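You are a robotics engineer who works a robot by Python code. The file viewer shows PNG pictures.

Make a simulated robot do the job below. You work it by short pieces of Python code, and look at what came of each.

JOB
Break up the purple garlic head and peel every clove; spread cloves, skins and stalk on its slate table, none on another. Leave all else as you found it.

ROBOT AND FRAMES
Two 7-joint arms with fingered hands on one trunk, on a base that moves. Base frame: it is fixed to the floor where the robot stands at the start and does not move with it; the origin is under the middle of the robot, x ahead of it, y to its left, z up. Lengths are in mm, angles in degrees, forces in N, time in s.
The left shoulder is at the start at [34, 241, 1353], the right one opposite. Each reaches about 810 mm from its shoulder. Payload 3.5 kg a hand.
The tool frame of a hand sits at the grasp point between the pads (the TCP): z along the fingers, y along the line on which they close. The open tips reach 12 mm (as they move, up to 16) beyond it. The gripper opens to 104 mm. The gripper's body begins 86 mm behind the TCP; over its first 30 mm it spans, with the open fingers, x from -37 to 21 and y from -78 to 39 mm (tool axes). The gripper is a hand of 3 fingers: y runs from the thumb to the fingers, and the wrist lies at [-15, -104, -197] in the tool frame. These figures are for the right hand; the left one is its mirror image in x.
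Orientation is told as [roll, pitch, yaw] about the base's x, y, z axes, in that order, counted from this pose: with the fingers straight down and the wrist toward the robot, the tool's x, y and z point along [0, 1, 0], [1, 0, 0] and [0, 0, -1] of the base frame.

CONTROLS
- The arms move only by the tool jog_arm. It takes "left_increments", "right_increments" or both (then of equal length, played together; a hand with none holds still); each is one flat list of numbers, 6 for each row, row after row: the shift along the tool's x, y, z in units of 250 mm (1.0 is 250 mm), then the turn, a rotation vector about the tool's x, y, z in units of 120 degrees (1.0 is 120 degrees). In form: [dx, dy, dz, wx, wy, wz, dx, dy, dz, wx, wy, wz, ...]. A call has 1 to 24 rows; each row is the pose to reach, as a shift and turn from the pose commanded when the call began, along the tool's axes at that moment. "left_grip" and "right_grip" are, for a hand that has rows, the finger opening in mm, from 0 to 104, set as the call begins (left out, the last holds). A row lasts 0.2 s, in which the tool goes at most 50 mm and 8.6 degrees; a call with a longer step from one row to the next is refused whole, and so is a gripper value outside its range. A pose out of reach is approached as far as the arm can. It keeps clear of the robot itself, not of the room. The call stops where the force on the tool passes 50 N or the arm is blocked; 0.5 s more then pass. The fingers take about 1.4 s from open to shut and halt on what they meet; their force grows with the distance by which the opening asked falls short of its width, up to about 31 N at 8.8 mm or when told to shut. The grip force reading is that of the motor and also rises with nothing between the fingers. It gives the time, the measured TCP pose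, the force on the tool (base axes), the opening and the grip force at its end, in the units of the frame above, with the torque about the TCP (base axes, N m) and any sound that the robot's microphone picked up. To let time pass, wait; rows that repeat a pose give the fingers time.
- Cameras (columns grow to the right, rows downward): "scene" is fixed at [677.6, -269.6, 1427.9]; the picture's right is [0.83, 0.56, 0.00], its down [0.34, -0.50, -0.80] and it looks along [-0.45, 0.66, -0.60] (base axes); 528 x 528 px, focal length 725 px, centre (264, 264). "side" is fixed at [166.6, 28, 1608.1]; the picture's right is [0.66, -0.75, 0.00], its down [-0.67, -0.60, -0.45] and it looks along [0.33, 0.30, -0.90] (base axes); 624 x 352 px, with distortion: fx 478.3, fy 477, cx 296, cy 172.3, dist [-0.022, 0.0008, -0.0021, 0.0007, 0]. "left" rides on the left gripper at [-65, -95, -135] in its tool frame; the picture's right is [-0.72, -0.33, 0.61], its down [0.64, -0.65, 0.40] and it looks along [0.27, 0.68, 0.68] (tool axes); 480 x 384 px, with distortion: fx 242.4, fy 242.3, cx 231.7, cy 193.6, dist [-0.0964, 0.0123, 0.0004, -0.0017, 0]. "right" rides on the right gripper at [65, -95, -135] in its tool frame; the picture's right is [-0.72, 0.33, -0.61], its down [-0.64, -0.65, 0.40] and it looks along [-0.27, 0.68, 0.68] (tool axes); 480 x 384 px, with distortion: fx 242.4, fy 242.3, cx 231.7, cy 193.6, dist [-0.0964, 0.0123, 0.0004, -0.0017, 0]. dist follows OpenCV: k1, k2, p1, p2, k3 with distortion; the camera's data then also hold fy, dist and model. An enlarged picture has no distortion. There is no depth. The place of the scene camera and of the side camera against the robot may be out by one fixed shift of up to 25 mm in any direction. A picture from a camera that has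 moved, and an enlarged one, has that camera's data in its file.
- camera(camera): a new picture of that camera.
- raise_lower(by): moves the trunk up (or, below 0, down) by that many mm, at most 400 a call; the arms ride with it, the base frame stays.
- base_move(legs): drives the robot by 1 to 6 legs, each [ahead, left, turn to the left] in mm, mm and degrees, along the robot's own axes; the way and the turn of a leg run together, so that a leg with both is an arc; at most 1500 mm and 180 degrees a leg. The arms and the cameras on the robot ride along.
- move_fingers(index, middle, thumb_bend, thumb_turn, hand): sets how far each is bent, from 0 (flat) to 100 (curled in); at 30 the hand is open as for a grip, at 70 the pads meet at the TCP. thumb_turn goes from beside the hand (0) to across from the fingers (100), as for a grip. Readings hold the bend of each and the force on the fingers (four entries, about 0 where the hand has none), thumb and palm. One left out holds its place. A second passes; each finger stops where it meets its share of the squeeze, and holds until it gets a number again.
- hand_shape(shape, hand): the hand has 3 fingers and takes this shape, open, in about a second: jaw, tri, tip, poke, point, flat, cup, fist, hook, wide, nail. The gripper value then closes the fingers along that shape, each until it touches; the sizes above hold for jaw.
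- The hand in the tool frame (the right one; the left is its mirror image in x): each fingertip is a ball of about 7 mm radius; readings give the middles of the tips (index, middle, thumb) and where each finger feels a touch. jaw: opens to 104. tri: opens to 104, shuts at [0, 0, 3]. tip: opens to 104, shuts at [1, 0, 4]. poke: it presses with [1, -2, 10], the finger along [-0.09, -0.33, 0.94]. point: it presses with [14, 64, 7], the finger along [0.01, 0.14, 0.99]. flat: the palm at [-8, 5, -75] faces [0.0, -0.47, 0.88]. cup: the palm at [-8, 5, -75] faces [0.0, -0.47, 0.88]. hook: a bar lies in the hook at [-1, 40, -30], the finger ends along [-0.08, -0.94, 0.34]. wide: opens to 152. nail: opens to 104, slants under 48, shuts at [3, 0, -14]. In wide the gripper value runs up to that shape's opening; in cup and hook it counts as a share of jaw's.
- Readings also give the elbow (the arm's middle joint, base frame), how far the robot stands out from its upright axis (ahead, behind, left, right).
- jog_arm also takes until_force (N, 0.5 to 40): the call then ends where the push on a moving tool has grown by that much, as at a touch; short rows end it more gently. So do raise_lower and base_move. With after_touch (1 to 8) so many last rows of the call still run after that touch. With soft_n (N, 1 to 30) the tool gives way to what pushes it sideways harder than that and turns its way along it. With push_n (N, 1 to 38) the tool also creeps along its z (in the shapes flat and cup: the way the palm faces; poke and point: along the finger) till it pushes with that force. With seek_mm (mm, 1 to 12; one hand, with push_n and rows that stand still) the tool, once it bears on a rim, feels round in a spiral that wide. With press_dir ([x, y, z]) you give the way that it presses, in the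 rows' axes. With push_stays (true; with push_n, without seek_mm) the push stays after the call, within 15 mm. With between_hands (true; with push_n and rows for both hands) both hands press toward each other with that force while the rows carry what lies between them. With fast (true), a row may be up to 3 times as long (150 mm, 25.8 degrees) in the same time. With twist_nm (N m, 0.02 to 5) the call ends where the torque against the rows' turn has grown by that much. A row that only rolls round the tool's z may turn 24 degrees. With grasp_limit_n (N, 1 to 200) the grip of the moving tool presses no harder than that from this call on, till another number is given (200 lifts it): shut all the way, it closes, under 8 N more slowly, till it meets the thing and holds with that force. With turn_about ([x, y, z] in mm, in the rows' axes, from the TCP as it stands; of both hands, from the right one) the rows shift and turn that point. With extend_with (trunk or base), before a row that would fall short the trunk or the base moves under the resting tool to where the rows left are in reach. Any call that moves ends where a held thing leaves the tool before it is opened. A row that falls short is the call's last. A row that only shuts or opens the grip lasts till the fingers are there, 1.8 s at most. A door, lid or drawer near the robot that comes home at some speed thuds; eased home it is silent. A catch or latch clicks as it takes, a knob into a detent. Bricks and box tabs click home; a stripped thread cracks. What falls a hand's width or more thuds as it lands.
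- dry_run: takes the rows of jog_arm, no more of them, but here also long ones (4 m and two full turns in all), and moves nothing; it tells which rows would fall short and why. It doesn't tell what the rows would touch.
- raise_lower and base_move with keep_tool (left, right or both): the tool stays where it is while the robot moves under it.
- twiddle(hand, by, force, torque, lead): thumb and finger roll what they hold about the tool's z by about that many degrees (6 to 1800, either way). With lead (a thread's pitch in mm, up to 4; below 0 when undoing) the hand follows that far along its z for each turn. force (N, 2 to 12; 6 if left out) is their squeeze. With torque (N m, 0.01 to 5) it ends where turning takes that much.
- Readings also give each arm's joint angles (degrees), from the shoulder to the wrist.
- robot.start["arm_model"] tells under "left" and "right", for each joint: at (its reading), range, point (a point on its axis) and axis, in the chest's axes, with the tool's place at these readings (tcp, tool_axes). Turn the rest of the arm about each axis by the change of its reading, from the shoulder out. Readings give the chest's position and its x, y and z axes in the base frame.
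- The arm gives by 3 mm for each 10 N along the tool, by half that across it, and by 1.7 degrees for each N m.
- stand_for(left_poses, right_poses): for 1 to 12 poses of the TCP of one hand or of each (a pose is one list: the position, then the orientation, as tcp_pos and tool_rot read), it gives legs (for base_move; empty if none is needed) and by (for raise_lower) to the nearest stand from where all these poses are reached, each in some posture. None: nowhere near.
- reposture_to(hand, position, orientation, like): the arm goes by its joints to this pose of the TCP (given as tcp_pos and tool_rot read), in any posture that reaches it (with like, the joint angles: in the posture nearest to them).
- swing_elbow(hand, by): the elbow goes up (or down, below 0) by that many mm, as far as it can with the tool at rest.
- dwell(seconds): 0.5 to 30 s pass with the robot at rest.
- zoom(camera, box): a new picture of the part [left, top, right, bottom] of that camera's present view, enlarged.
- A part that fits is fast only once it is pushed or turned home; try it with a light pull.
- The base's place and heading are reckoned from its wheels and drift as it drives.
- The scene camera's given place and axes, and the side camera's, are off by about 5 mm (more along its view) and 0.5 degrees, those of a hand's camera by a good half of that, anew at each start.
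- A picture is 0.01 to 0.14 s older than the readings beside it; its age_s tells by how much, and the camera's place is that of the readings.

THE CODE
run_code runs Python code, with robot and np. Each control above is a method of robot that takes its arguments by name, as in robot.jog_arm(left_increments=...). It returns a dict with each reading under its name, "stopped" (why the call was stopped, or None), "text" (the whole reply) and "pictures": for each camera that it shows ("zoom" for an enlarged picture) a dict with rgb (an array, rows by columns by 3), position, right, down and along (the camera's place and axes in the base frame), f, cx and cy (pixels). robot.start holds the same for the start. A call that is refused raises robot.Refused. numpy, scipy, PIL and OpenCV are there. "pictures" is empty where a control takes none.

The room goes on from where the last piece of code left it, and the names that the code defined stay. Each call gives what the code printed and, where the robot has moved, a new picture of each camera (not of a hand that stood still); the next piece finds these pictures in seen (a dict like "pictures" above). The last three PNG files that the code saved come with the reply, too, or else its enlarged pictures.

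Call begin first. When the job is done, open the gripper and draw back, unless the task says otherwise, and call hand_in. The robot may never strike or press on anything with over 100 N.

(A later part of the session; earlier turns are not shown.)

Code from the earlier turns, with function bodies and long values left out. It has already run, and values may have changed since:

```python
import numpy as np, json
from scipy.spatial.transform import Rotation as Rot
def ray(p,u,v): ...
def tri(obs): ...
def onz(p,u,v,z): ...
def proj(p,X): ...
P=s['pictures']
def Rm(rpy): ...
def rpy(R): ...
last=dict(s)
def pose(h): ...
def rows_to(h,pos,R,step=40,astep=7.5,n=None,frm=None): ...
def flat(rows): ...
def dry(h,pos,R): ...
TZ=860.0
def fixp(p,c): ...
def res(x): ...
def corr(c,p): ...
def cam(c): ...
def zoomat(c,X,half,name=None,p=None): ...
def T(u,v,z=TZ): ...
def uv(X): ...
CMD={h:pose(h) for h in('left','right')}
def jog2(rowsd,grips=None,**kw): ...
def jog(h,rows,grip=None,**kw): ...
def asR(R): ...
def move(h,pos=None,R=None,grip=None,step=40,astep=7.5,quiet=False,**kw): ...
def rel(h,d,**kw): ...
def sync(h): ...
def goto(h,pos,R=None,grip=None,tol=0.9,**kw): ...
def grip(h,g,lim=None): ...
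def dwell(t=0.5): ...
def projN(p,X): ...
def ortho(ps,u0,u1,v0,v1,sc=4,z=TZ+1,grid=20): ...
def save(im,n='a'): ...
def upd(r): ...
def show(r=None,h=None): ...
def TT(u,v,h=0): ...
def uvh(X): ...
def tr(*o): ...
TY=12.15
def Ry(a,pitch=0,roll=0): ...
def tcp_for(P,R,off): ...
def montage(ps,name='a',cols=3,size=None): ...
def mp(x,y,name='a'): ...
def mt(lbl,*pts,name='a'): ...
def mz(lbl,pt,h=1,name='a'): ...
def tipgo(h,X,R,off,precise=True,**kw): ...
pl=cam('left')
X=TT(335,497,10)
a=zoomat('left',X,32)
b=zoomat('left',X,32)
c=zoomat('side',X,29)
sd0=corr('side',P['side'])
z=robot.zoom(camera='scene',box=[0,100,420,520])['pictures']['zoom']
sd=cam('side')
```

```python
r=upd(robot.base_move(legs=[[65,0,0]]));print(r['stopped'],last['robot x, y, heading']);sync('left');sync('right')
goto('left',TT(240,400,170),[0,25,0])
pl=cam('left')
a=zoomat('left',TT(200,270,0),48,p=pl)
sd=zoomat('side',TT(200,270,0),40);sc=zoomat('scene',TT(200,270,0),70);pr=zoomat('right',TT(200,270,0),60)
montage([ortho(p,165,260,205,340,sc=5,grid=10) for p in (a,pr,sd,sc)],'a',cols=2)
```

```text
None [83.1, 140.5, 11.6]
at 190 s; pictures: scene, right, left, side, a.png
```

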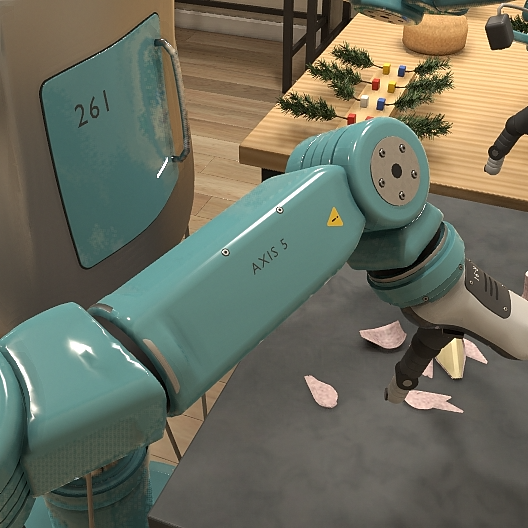

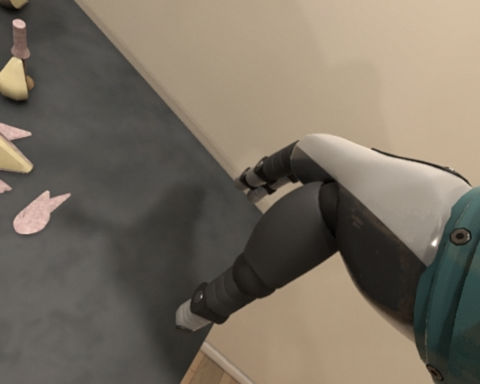

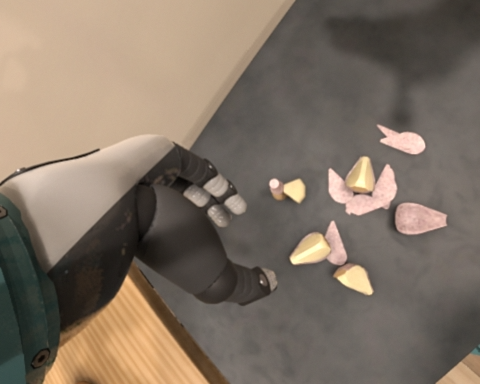

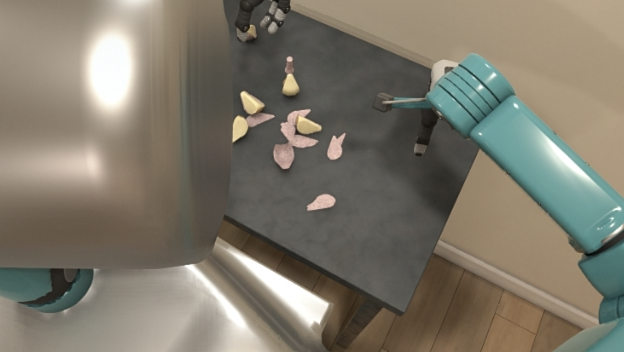

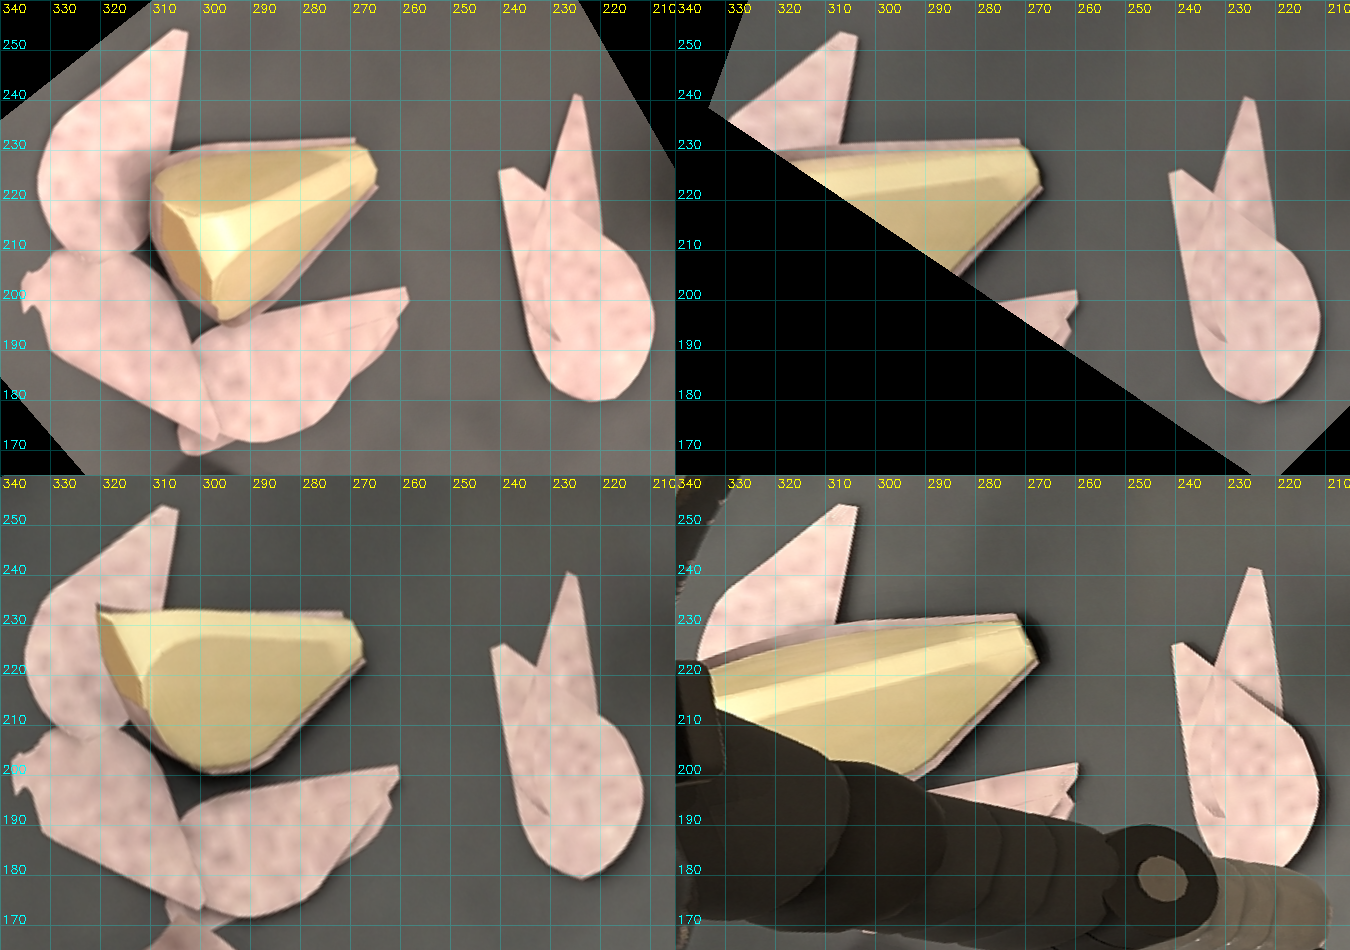

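```python
move('right',TT(140,90,140),Ry(10))
X=TT(345,497,10)
move('left',TT(300,450,140),Ry(-40))
upd(robot.hand_shape(shape='tip',hand='left'))
move('left',TT(375,440,110),Ry(-75),grip=50);a=zoomat('left',X,32)
move('left',TT(343,497,60),Ry(-75));b=zoomat('left',X,32);show(h='left')
montage([a,b,ortho(a,310,390,460,540,sc=4.8,z=TZ+11,grid=10),ortho(b,310,390,460,540,sc=4.8,z=TZ+11,grid=10)],'a',cols=4)
print(uvh(a['position']),uvh(b['position']))
```

```text
left uvz [341.5 495.8  60.8] rot [0.1, -0.1, -61.9] F [-0.9, -0.5, 0.0] open 49.7 gf 0.0 ff [0.0, 0.1, 0.1, 0.0, 0.0, 0.0] tips [[0.7, 32.1, 4.3], [8.9, -3.1, -47.0], [0.0, -32.7, 3.3]]
[292.59 514.44 245.97] [258.28 569.81 196.68]
at 196 s; pictures: scene, right, left, side, a.png
```

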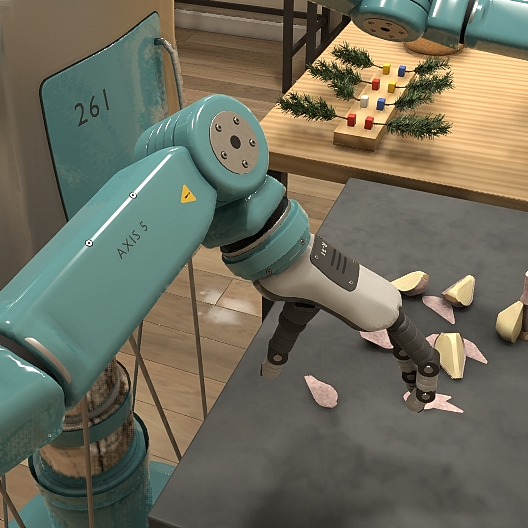

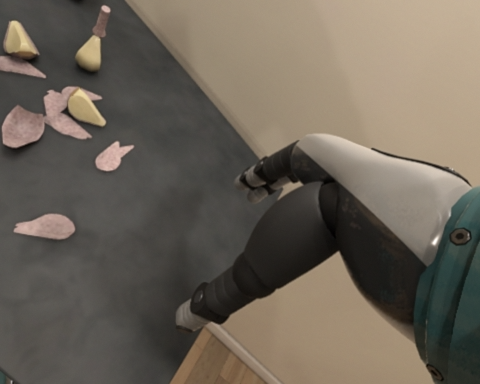

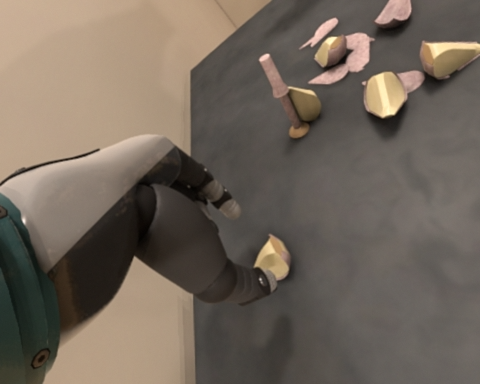

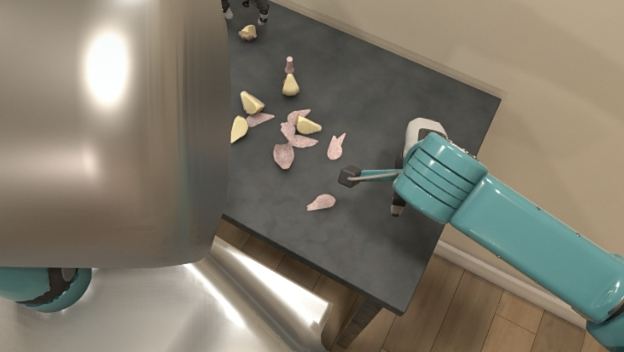

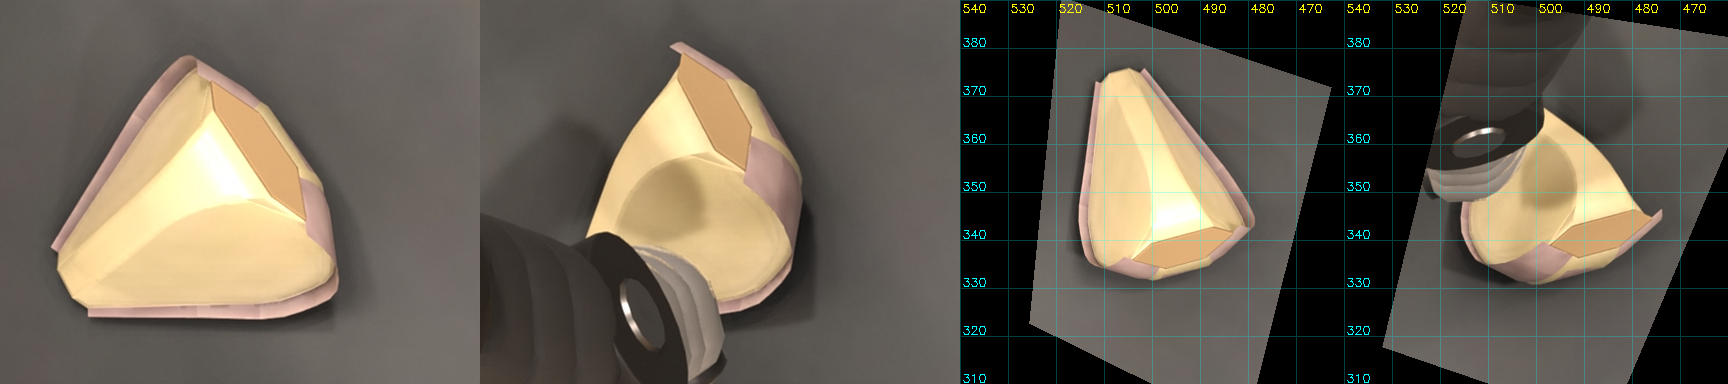

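```python
goto('left',TT(342,497,30),Ry(-76.5),step=10)
goto('left',TT(342,497,13.5),Ry(-76.5),step=6);show(h='left')
grip('left',0,3);dwell(0.7);show(h='left')
X=TT(345,497,12)
a=zoomat('left',X,45);b=zoomat('side',X,29)
r=rel('left',[0,0,16],step=4);show(h='left')
c=zoomat('left',X+[0,0,16],45);d=zoomat('side',X,29)
montage([a,b,c,d],'a',cols=2,size=352)
```

```text
resync left [610.19 532.81 873.5 ] [609.6 531.7 884.3]
resync left [610.19 532.81 873.5 ] [607.3 531.4 882.4]
resync left [610.19 532.81 873.5 ] [608.2 531.1 882.4]
left uvz [339.6 495.7  22.4] rot [0.2, -0.3, -63.9] F [0.7, 0.4, -0.8] open 49.7 gf 0.0 ff [0.0, 0.0, 0.1, 0.1, 0.0, 0.0] tips [[0.7, 32.1, 4.3], [8.9, -3.1, -47.0], [0.0, -32.7, 3.3]]
left uvz [339.8 495.4  23.3] rot [0.0, -0.2, -63.8] F [-1.3, 0.3, 1.0] open 14.3 gf 2.9 ff [2.9, 0.0, 0.0, 0.0, 3.0, 0.1] tips [[-1.1, 12.6, 3.6], [8.6, -2.4, -52.2], [0.0, -15.5, 3.3]]
STOP left stopped in row 4 (left hand): the held thing left the tool; the commanded pose is now the measured one
left uvz [339.3 494.6  34.2] rot [-0.1, -0.1, -64.0] F [0.3, -0.4, 0.6] open 2.1 gf 0.0 ff [0.2, 0.0, 0.0, 0.0, 0.2, 0.0] tips [[-0.1, 8.1, 3.9], [8.6, -4.3, -47.7], [-0.3, -11.0, 2.8]]
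at 204 s; pictures: scene, left, side, a.png
```

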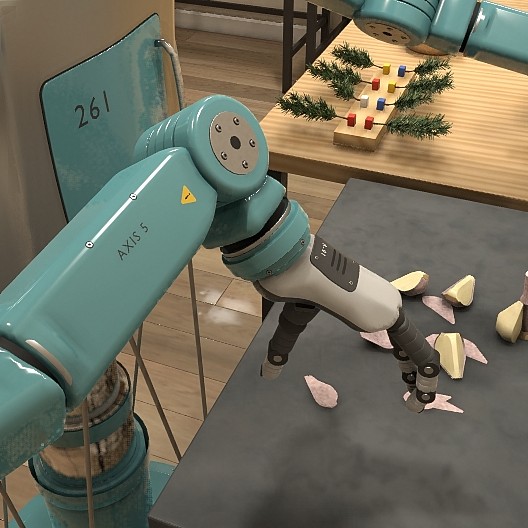

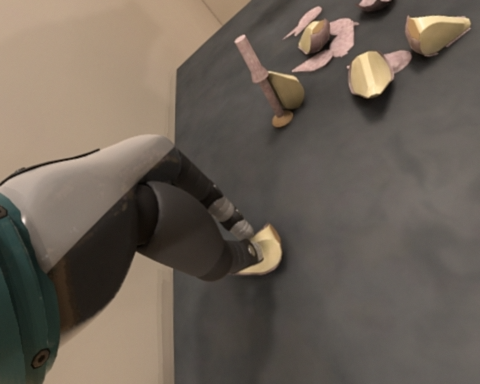

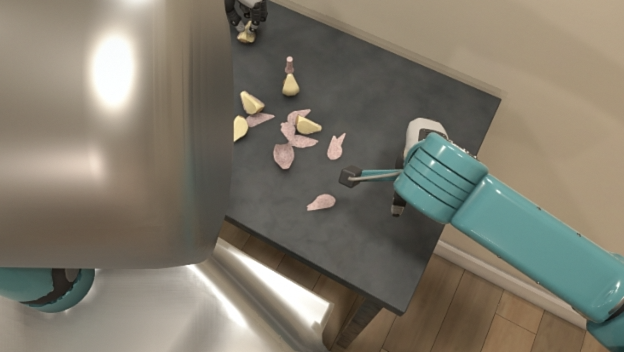

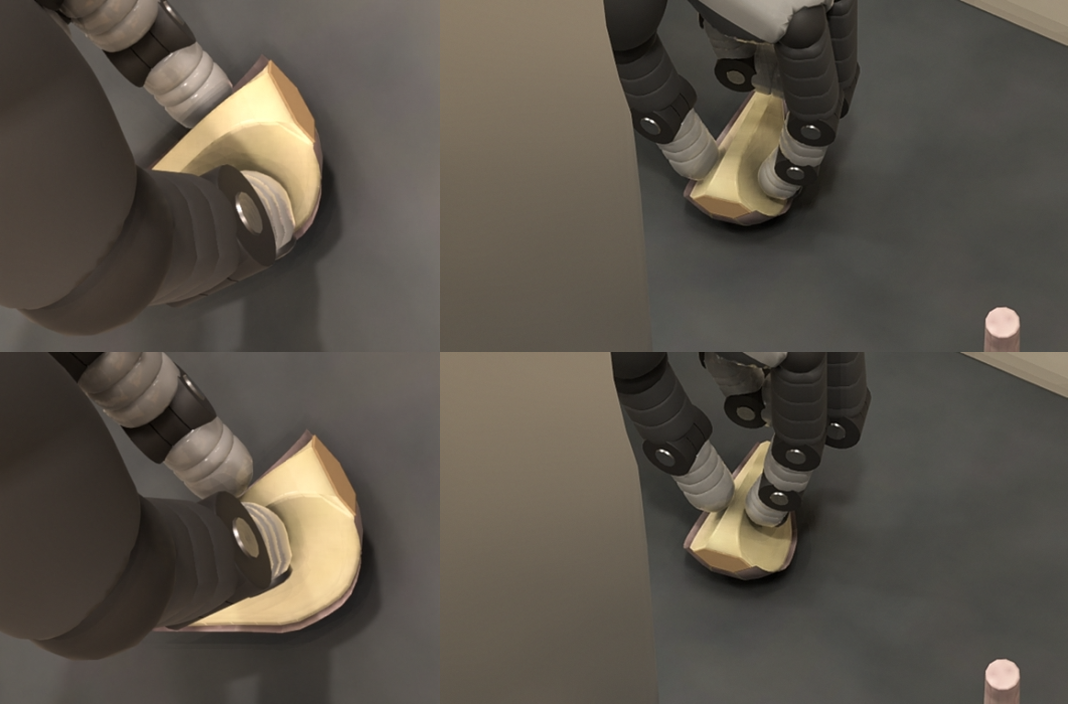

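```python
class Short(Exception): pass
def goto(h,pos,R=None,grip=None,tol=0.9,**kw):
    r=move(h,pos,R,grip,**kw)
    for i in range(2):
        if r['stopped'] or np.linalg.norm(pose(h)[0]-np.array(pos))<tol: break
        CMD[h]=(pose(h)[0],CMD[h][1]);r=move(h,pos,R)
    e=np.linalg.norm(pose(h)[0]-np.array(pos))
    if r['stopped'] or e>3: show(h=h);raise Short(f'{h} off by {e:.1f} {r["stopped"]}')
    return r
rel('left',[0,0,40],grip=50,step=15)
r=upd(robot.raise_lower(by=-60,keep_tool='both'));print(r['stopped']);sync('left');sync('right')
print(dry('left',TT(342,497,13),Ry(-76.5))[:200])
X=TT(345,497,10)
move('left',TT(375,440,110),Ry(-75),grip=50);a=zoomat('left',X,32)
move('left',TT(343,497,70),Ry(-75));b=zoomat('left',X,32);show(h='left')
montage([a,b,ortho(a,310,390,460,540,sc=4.8,z=TZ+11,grid=10),ortho(b,310,390,460,540,sc=4.8,z=TZ+11,grid=10)],'a',cols=4)
print(uvh(last['left_elbow']),uvh(last['right_elbow']))
```

```text
None
every row is in reach
left fingertips at the last pose, as now bent (base frame): [[624.0, 504.0, 870.0], [617.0, 540.0, 921.0], [596.0, 563.0, 871.0]]
left uvz [344.1 497.   68.8] rot [-0.1, 0.1, -62.6] F [0.0, 1.0, 0.9] open 48.6 gf 0.0 ff [0.0, 0.1, 0.0, 0.1, 0.0, 0.0] tips [[0.1, 32.0, 4.0], [9.9, -2.8, -47.8], [-0.4, -32.8, 3.5]]
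[ 48.55 616.34 249.8 ] [  21.07 -209.    264.4 ]
at 209 s; pictures: scene, left, side, a.png
```

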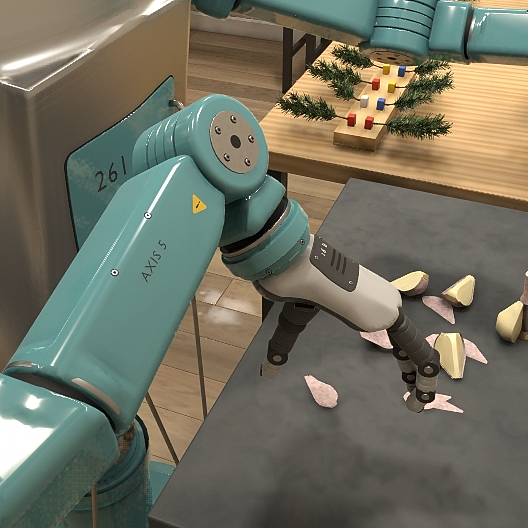

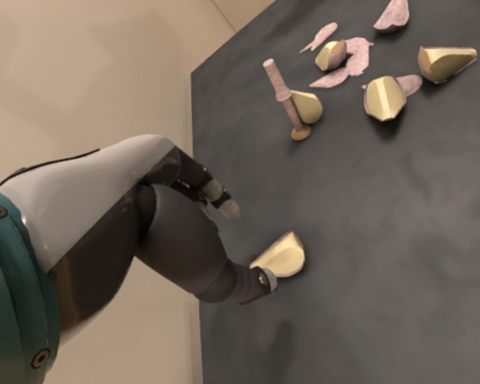

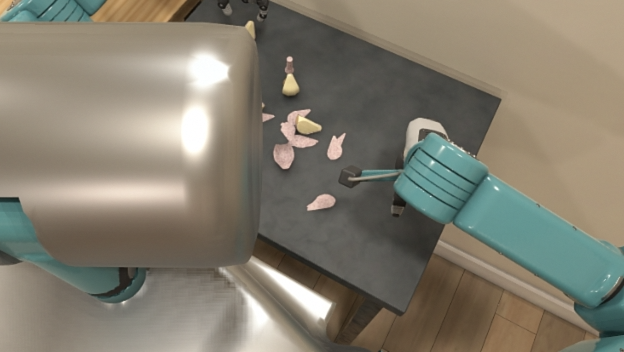

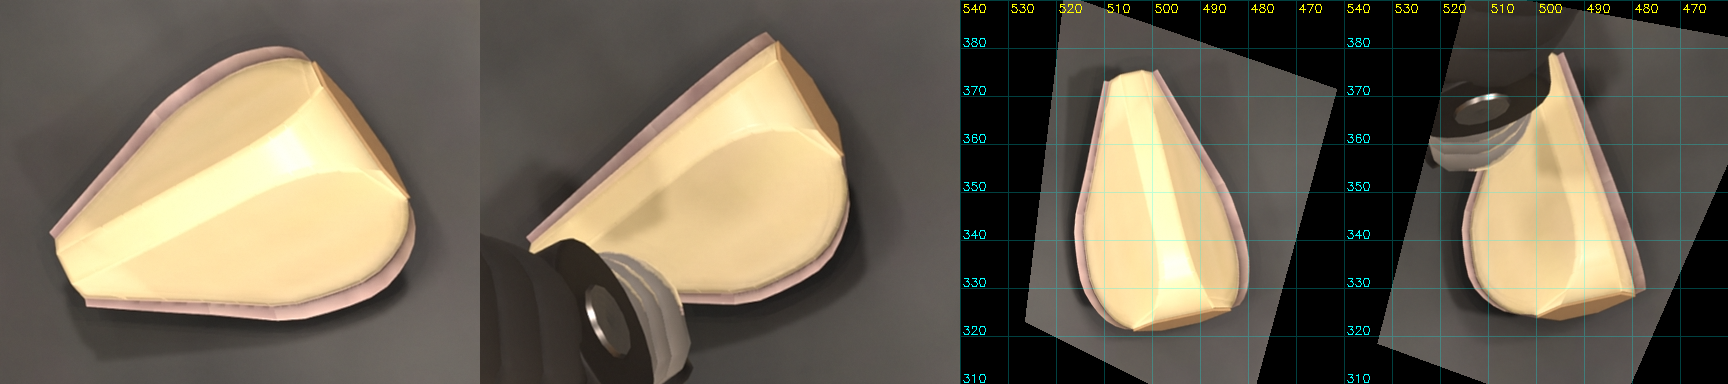

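```python
goto('left',TT(339.5,498,35),Ry(-78),step=12)
goto('left',TT(339.5,498,13),Ry(-78),step=6);show(h='left')
grip('left',0,3);dwell(0.7);show(h='left')
X=TT(345,497,12)
a=zoomat('left',X,45);b=zoomat('right',X,32)
r=rel('left',[0,0,16],step=4);show(h='left')
c=zoomat('left',X+[0,0,16],45);d=zoomat('right',X,32)
montage([a,b,c,d],'a',cols=4,size=352)
```

```text
left uvz [339.1 497.5  13.9] rot [-0.1, 0.1, -65.8] F [0.6, -0.1, 0.1] open 48.6 gf 0.0 ff [0.0, 0.0, 0.1, 0.0, 0.0, 0.1] tips [[0.1, 32.0, 4.0], [9.9, -2.8, -47.8], [-0.4, -32.8, 3.5]]
left uvz [338.6 496.7  14.3] rot [-0.1, 0.1, -65.8] F [0.9, -0.9, 1.4] open 28.6 gf 2.8 ff [1.9, 0.0, 0.1, 0.1, 1.4, 0.1] tips [[0.4, 20.2, 2.9], [9.0, -3.2, -52.2], [0.3, -18.7, 2.1]]
STOP left stopped in row 4 (left hand): the held thing left the tool; the commanded pose is now the measured one
left uvz [339.3 496.9  23.9] rot [-0.1, 0.1, -65.8] F [0.5, -0.1, -0.4] open 15.7 gf 0.1 ff [0.1, 0.1, 0.1, 0.0, 0.3, 0.0] tips [[0.1, 15.2, 3.8], [9.4, -3.9, -46.5], [-1.6, -13.8, 2.2]]
at 216 s; pictures: scene, left, side, a.png
```

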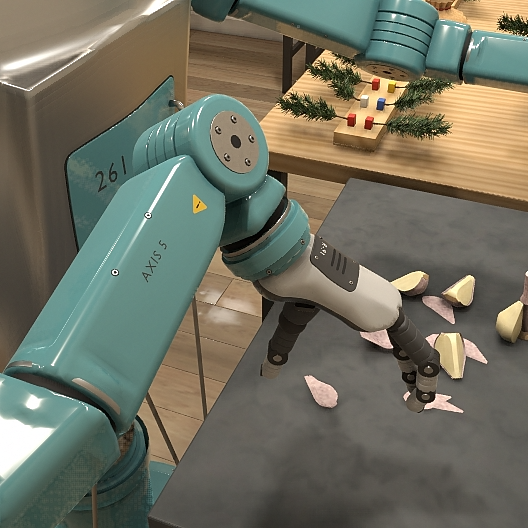

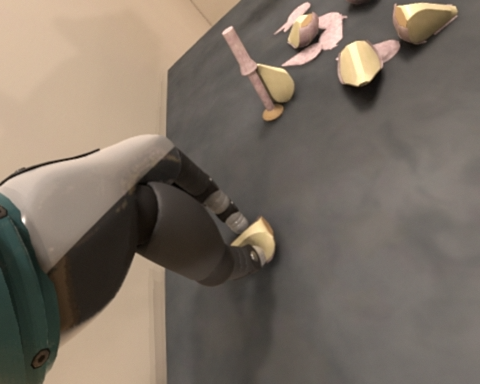

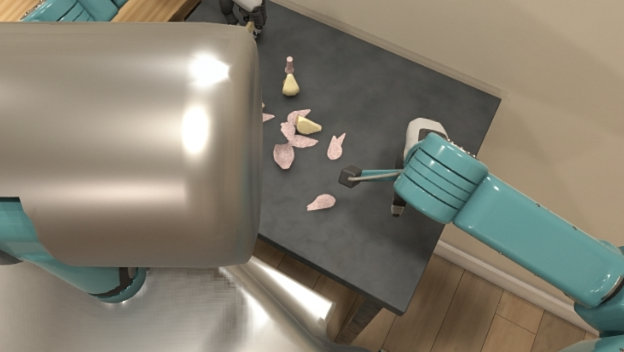

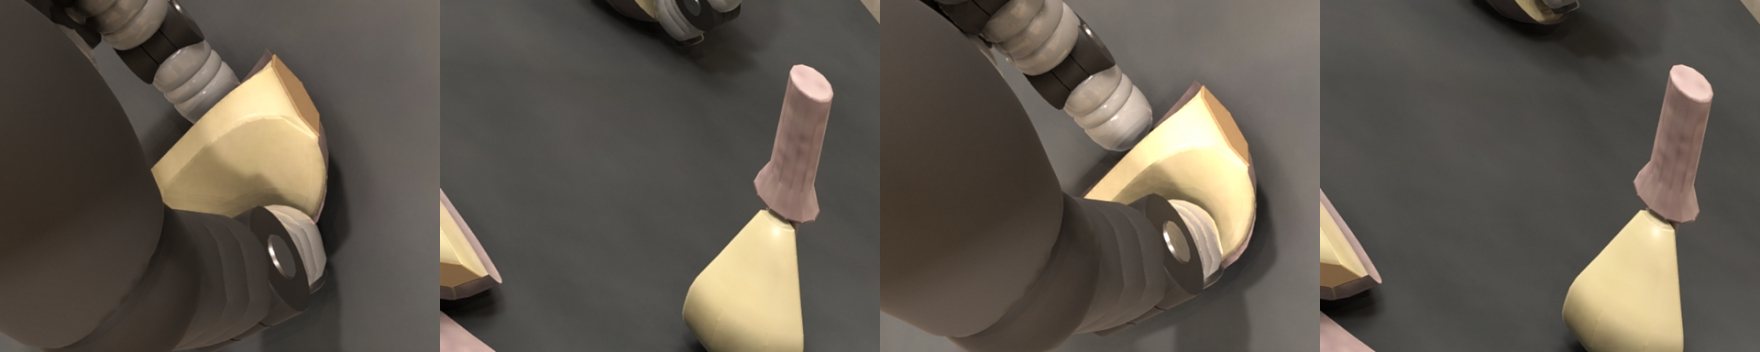

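```python
grip('left',46);rel('left',[0,0,50],step=15)
upd(robot.hand_shape(shape='nail',hand='left'))
for g in (48,36,20,8,46):
    grip('left',g);dwell();print(g,last['left_opening'],last['left_fingertips'])
X=TT(345,497,10)
b=zoomat('left',pose('left')[0],60);c=zoomat('right',pose('left')[0],32)
move('left',TT(375,440,110),Ry(-75));a=zoomat('left',X,32)
montage([a,b,c,ortho(a,310,390,460,540,sc=4.8,z=TZ+8,grid=10)],'a',cols=4)
```

```text
48 48.7 [[-0.8, 31.6, -14.4], [9.2, -3.1, -47.1], [0.7, -32.4, -14.5]]
36 36.2 [[-2.4, 24.8, -14.5], [9.2, -3.9, -47.1], [-1.2, -25.9, -15.1]]
20 21.0 [[-3.3, 18.5, -13.2], [9.2, -4.0, -47.5], [-2.4, -17.7, -14.9]]
8 9.8 [[-3.0, 12.5, -13.4], [8.5, -3.8, -46.3], [-3.5, -12.0, -16.1]]
46 44.5 [[-0.2, 29.6, -13.2], [8.5, -3.8, -46.3], [-0.9, -30.4, -14.0]]
at 231 s; pictures: scene, left, side, a.png
```

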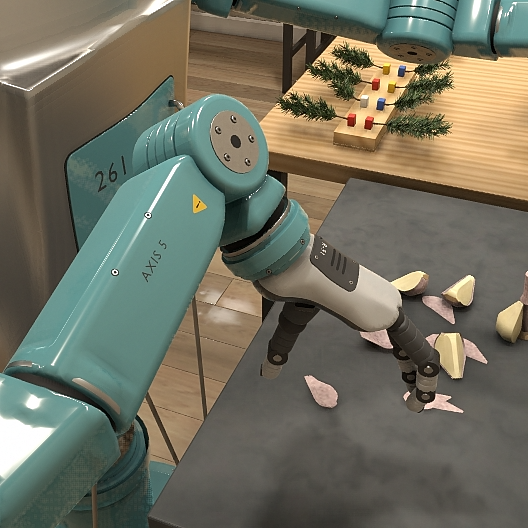

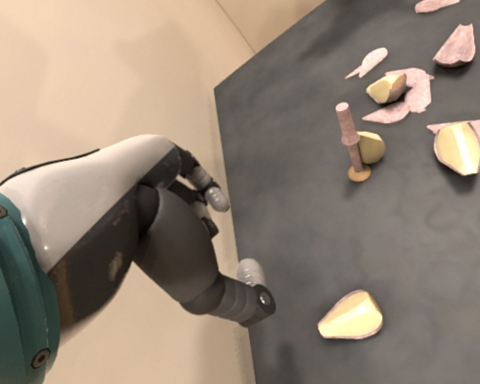

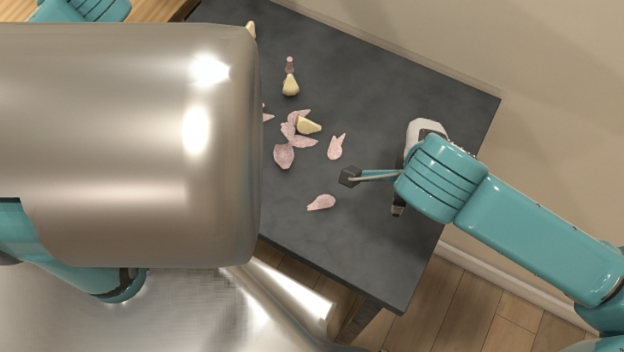

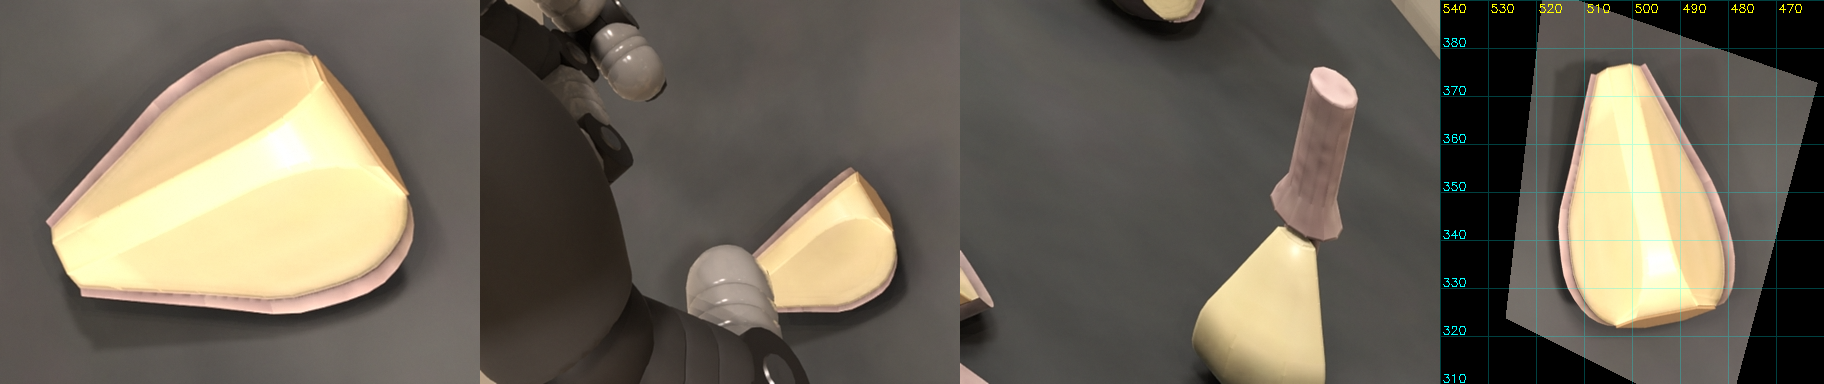

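```python
def nail_pick(h,u,v,ang,op=47,lim=4,push=2.0,lift=16,hover=30):
    R=Ry(ang);off=np.array([-1.0 if h=='left' else 1.0,0,0])
    goto(h,tcp_for(TT(u,v,hover),R,off),R,grip=op,step=25)
    goto(h,tcp_for(TT(u,v,2),R,off),R,step=8)
    r=move(h,tcp_for(TT(u,v,-12),R,off),R,step=1.5,until_force=2,quiet=True);show(h=h)
    r=jog(h,[np.zeros(6)]*2,0,grasp_limit_n=lim,push_n=push);dwell(0.5);show(h=h)
    if lift:
        r=rel(h,[0,0,lift],step=4);show(h=h)
    return r
move('left',TT(339,497,70),Ry(-78))
nail_pick('left',339,497,-78)
X=pose('left')[0]+[0,0,16]
c=zoomat('left',X,50);d=zoomat('side',X,29);montage([c,d],'a',size=352)
```

```text
left uvz [339.6 497.    1.9] rot [0.0, 0.1, -65.6] F [0.3, 1.4, 3.8] open 46.5 gf 0.0 ff [0.0, 3.4, 0.0, 0.0, 0.0, 0.1] tips [[-0.2, 29.6, -13.2], [8.1, -3.6, -47.1], [-0.9, -30.4, -14.0]]
left uvz [340.7 496.7   1.9] rot [0.0, 0.1, -65.6] F [-0.1, -0.1, 2.6] open 22.1 gf 4.1 ff [4.9, 0.0, 0.0, 0.1, 4.8, 0.0] tips [[-3.0, 16.9, -13.9], [8.5, -2.5, -55.1], [-1.9, -20.5, -14.4]]
STOP left stopped in row 4 (left hand): the held thing left the tool; the commanded pose is now the measured one
left uvz [338.7 496.5  12.2] rot [0.0, 0.1, -65.6] F [-1.1, 0.7, 5.0] open 10.1 gf 4.1 ff [4.0, 0.0, 0.1, 0.1, 5.3, 0.0] tips [[-3.3, 11.2, -13.8], [9.2, -4.3, -46.0], [-1.5, -16.4, -14.1]]
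at 241 s; pictures: scene, left, side, a.png
```

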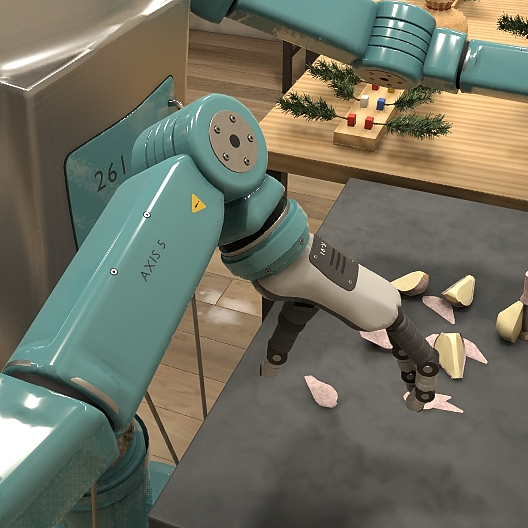

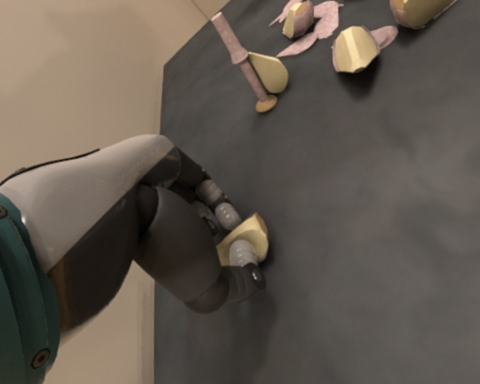

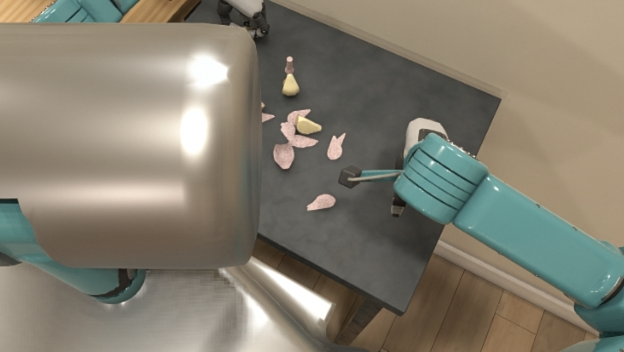

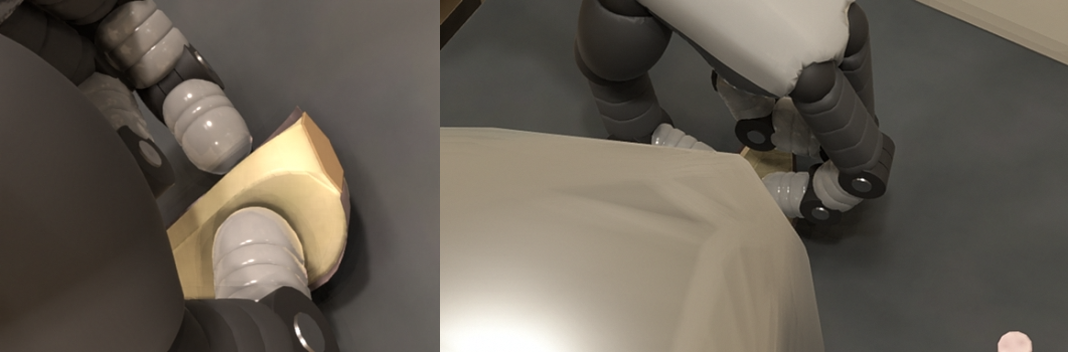

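```python
grip('left',46);rel('left',[0,0,50],step=15)
upd(robot.hand_shape(shape='tip',hand='left'))
grip('left',2,5);dwell()
X=TT(345,497,10)
move('left',TT(375,440,110),Ry(-75));a=zoomat('left',X,32)
move('left',TT(350,500,80),Ry(-60));b=zoomat('left',X,32);show(h='left')
montage([a,b,ortho(a,310,390,460,540,sc=4.8,z=TZ+8,grid=10),ortho(a,310,390,460,540,sc=4.8,z=TZ+20,grid=10)],'a',cols=4)
```

```text
left uvz [350.  500.3  76.1] rot [-0.1, 0.1, -47.8] F [0.1, 0.3, -0.3] open 0.1 gf 5.0 ff [0.0, 0.0, 0.0, 0.0, 0.0, 0.0] tips [[-1.7, 3.2, 3.8], [9.3, -2.7, -57.2], [-1.0, -6.9, 2.5]]
at 253 s; pictures: scene, left, side, a.png
```

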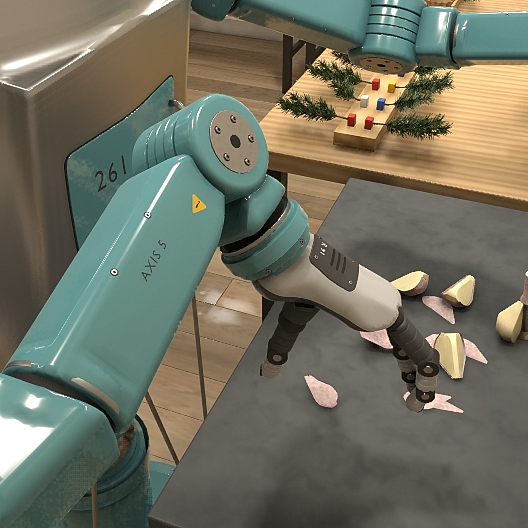

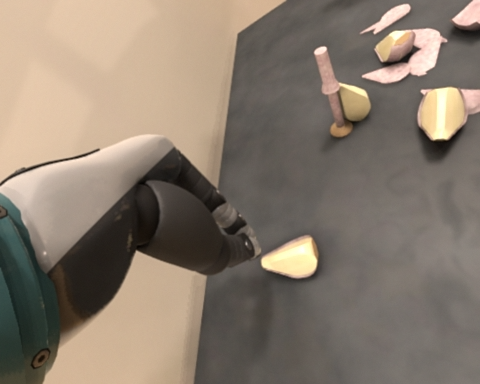

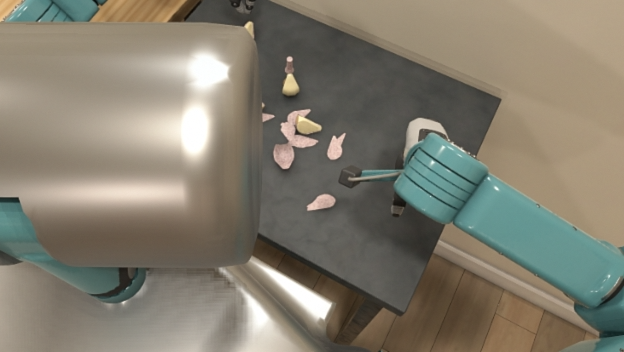

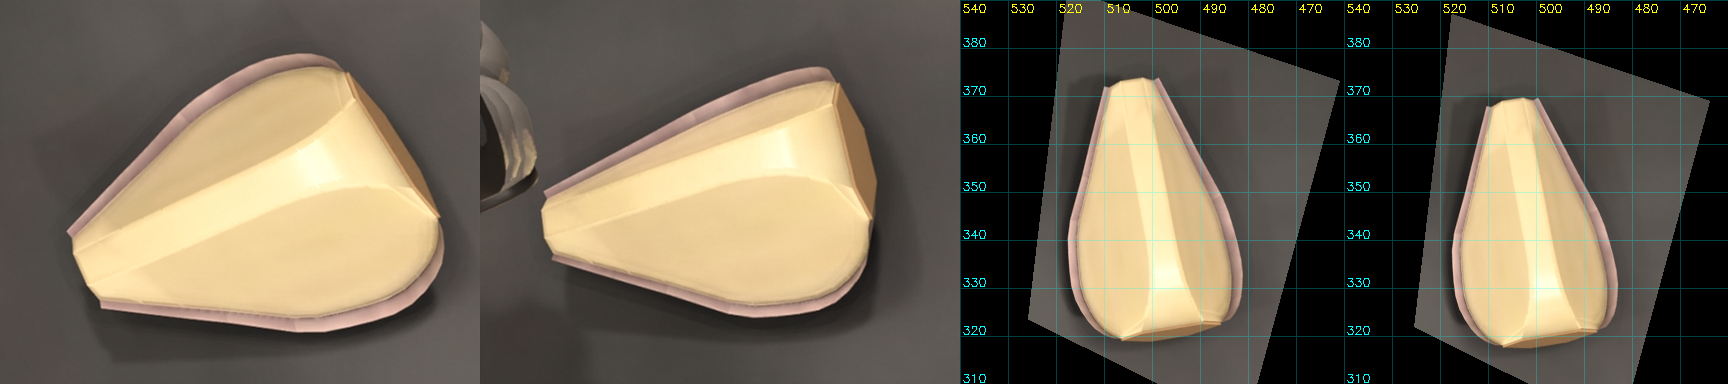

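```python
move('left',TT(300,540,45),Ry(0,pitch=-20),grip=66);c=zoomat('left',X,32)
move('left',TT(330,440,60),Ry(-85));d=zoomat('left',X,32)
montage([a,b,c,d],'a',cols=2)
```

```text
at 258 s; pictures: scene, left, side, a.png
```

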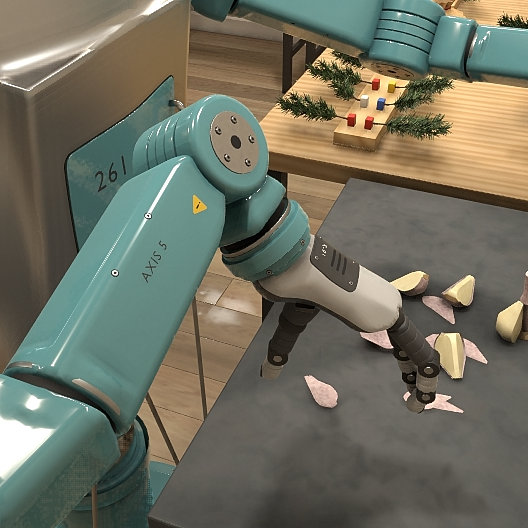

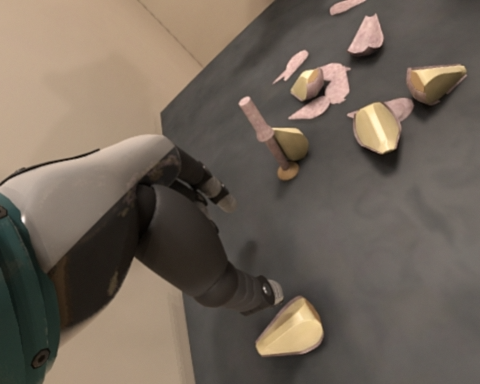

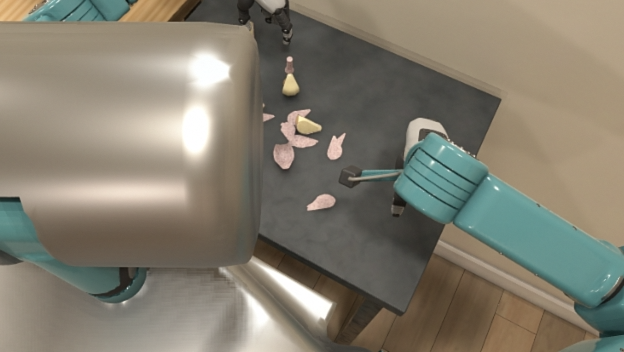

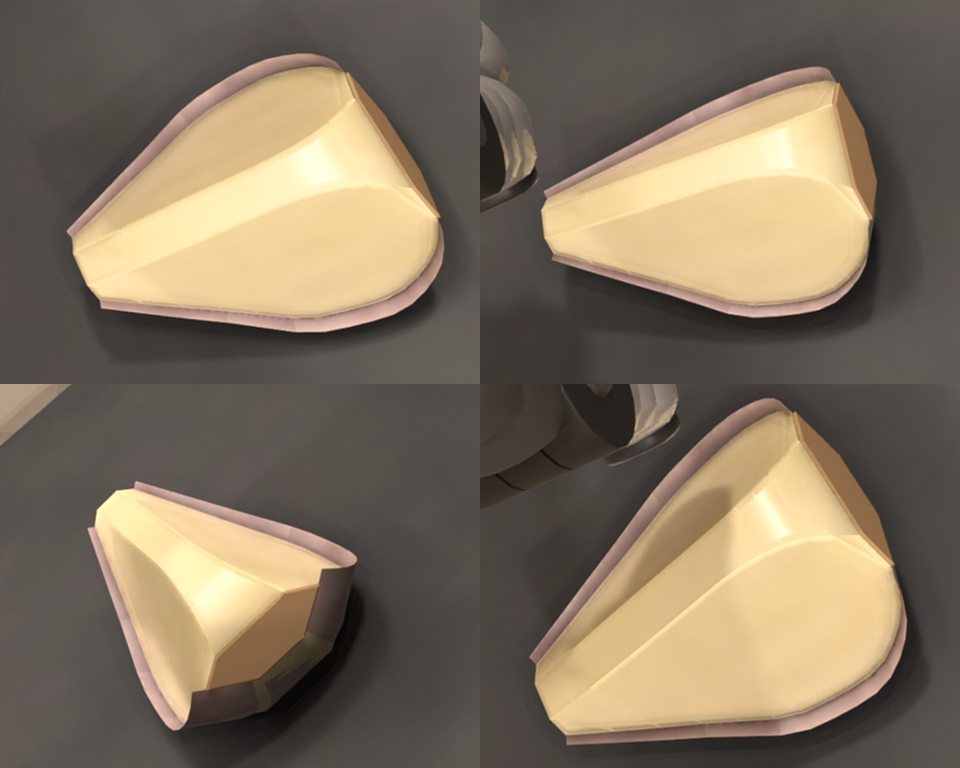

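```python
mt('shell tip L',(102,307),(551,259),(89,529),(567,744))
mt('shell tip R',(68,231),(544,192),(135,483),(530,657))
mt('clove tip mid',(78,265),(544,222),(108,497),(541,697))
mt('scar top R',(355,100),(835,108),(284,591),(800,443))
mt('scar top L',(412,188),(852,186),(216,657),(861,535))
mt('scar R',(348,74),(838,84),(317,587),(795,413))
mt('scar L',(439,217),(871,219),(207,690),(892,565))
mt('scar low R',(865,128),(305,636),(841,456))
mt('scar low L',(876,182),(255,680),(881,521))
```

```text
shell tip L [368.3 509.9  19.3] [0.6, 1.0, 1.4, 0.9]
shell tip R [369.8 499.4  19.5] [0.4, 1.0, 1.5, 1.0]
clove tip mid [369.2 504.2  20.9] [0.3, 0.7, 1.3, 0.9]
scar top R [321.7 490.8  20. ] [0.3, 0.7, 1.1, 1.0]
scar top L [319.6 502.7  20.3] [0.4, 1.2, 1.5, 0.8]
scar R [321.5 487.   17.8] [0.4, 1.0, 1.5, 0.9]
scar L [318.4 506.5  17.8] [0.5, 1.0, 1.4, 1.0]
scar low R [319.9 492.5  13.5] [1.0, 1.2, 0.6]
scar low L [318.7 500.9  14. ] [1.3, 1.5, 0.6]
at 258 s; pictures: none, as the robot has not moved
```

```python
def Rtab(ang,pitch=0,roll=0):  # yaw in table frame, then pitch (+ = +y end lower) and roll about the hand's own axes
    return Rot.from_euler('z',ang+TY,degrees=True).as_matrix()@Rm([roll,pitch,0])
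OFFT=np.array([0,0,3.6])
def pinch_at(h,X,R,op,lim=3,hover=35,off=OFFT,close=True):
    P_=tcp_for(X,R,off)
    goto(h,P_+[0,0,hover],R,grip=op,step=30,tol=1.5)
    goto(h,P_+[0,0,6],R,step=8,tol=0.8)
    goto(h,P_,R,step=3,tol=0.6);show(h=h)
    if close: grip(h,0,lim);dwell(0.7);show(h=h)
move('left',TT(344,500,80),Rtab(8.6,-4))
pinch_at('left',TT(344.4,500.5,18.5),Rtab(8.6,-4),62)
X=TT(345,500,15);a=zoomat('left',X,50);b=zoomat('right',X,32)
r=rel('left',[0,0,24],step=4);show(h='left')
c=zoomat('left',X+[0,0,16],50);d=zoomat('side',X,29)
montage([a,c,d],'a',cols=4,size=352)
```

```text
left uvz [344.5 500.6  22.4] rot [0.0, -3.9, 20.7] F [-0.2, 0.4, -0.4] open 63.6 gf 0.0 ff [0.0, 0.0, 0.0, 0.1, 0.1, 0.0] tips [[0.0, 38.3, 4.1], [8.5, -3.7, -47.2], [-0.3, -38.7, 3.1]]
left uvz [344.5 501.   22.5] rot [0.1, -3.9, 20.7] F [-0.1, -0.2, -0.5] open 46.7 gf 2.9 ff [2.7, 0.1, 0.0, 0.2, 2.7, 0.0] tips [[-0.3, 28.3, 3.9], [9.5, -3.8, -52.9], [0.1, -31.7, 2.8]]
left uvz [344.6 500.2  45.4] rot [0.0, -4.0, 20.7] F [-0.8, 0.6, 0.9] open 46.2 gf 2.9 ff [2.6, 0.0, 0.0, 0.0, 2.6, 0.1] tips [[-0.3, 28.3, 3.9], [9.5, -3.8, -52.9], [0.1, -31.7, 2.8]]
at 269 s; pictures: scene, left, side, a.png
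```

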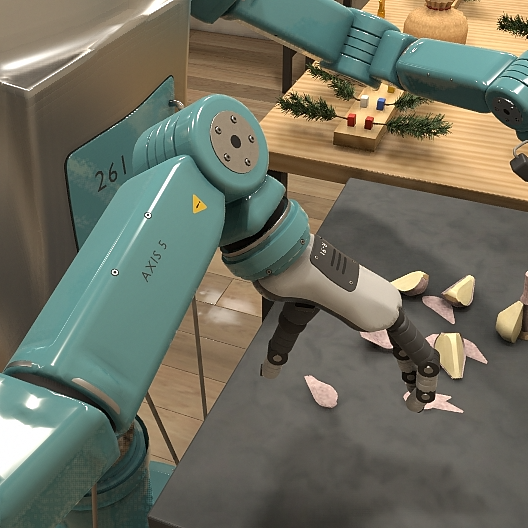

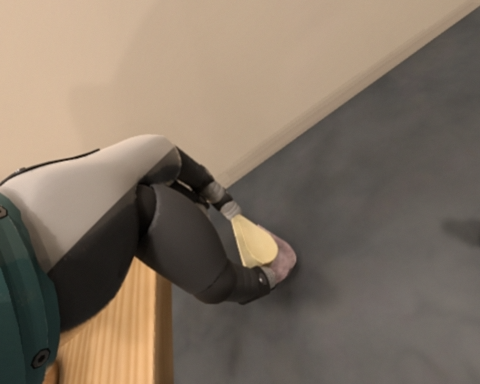

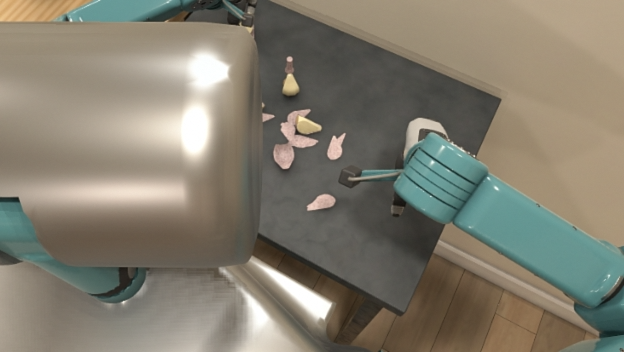

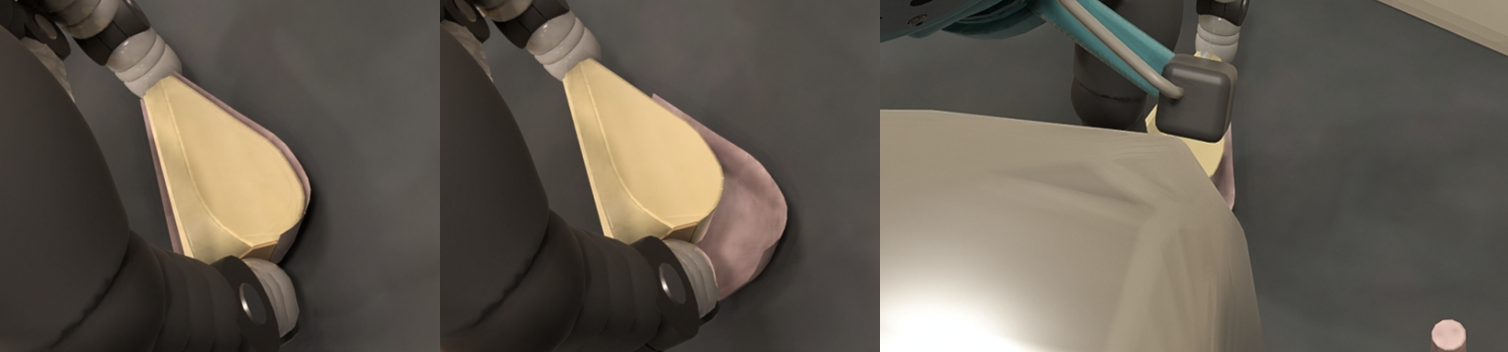

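```python
def put(h,X,R,op,off=OFFT,up=45):
    P_=tcp_for(X,R,off)
    cur=CMD[h][0]
    move(h,[P_[0],P_[1],cur[2]],R,step=12,astep=4)
    goto(h,P_,R,step=4,tol=1.5)
    grip(h,op);dwell(0.5)
    rel(h,[0,0,up],step=10)
put('left',TT(345,570,18.5),Rtab(0,-4),62)
a=zoomat('left',TT(345,535,10),60)
# clove D
X=TT(205,405,15)
move('left',TT(250,420,130),Ry(0,15));b=zoomat('left',X,32)
move('left',TT(215,350,110),Ry(-30));c=zoomat('left',X,32)
d=zoomat('right',X,32)
montage([a,b,c,d],'a',cols=2)
```

```text
at 280 s; pictures: scene, left, side, a.png
```

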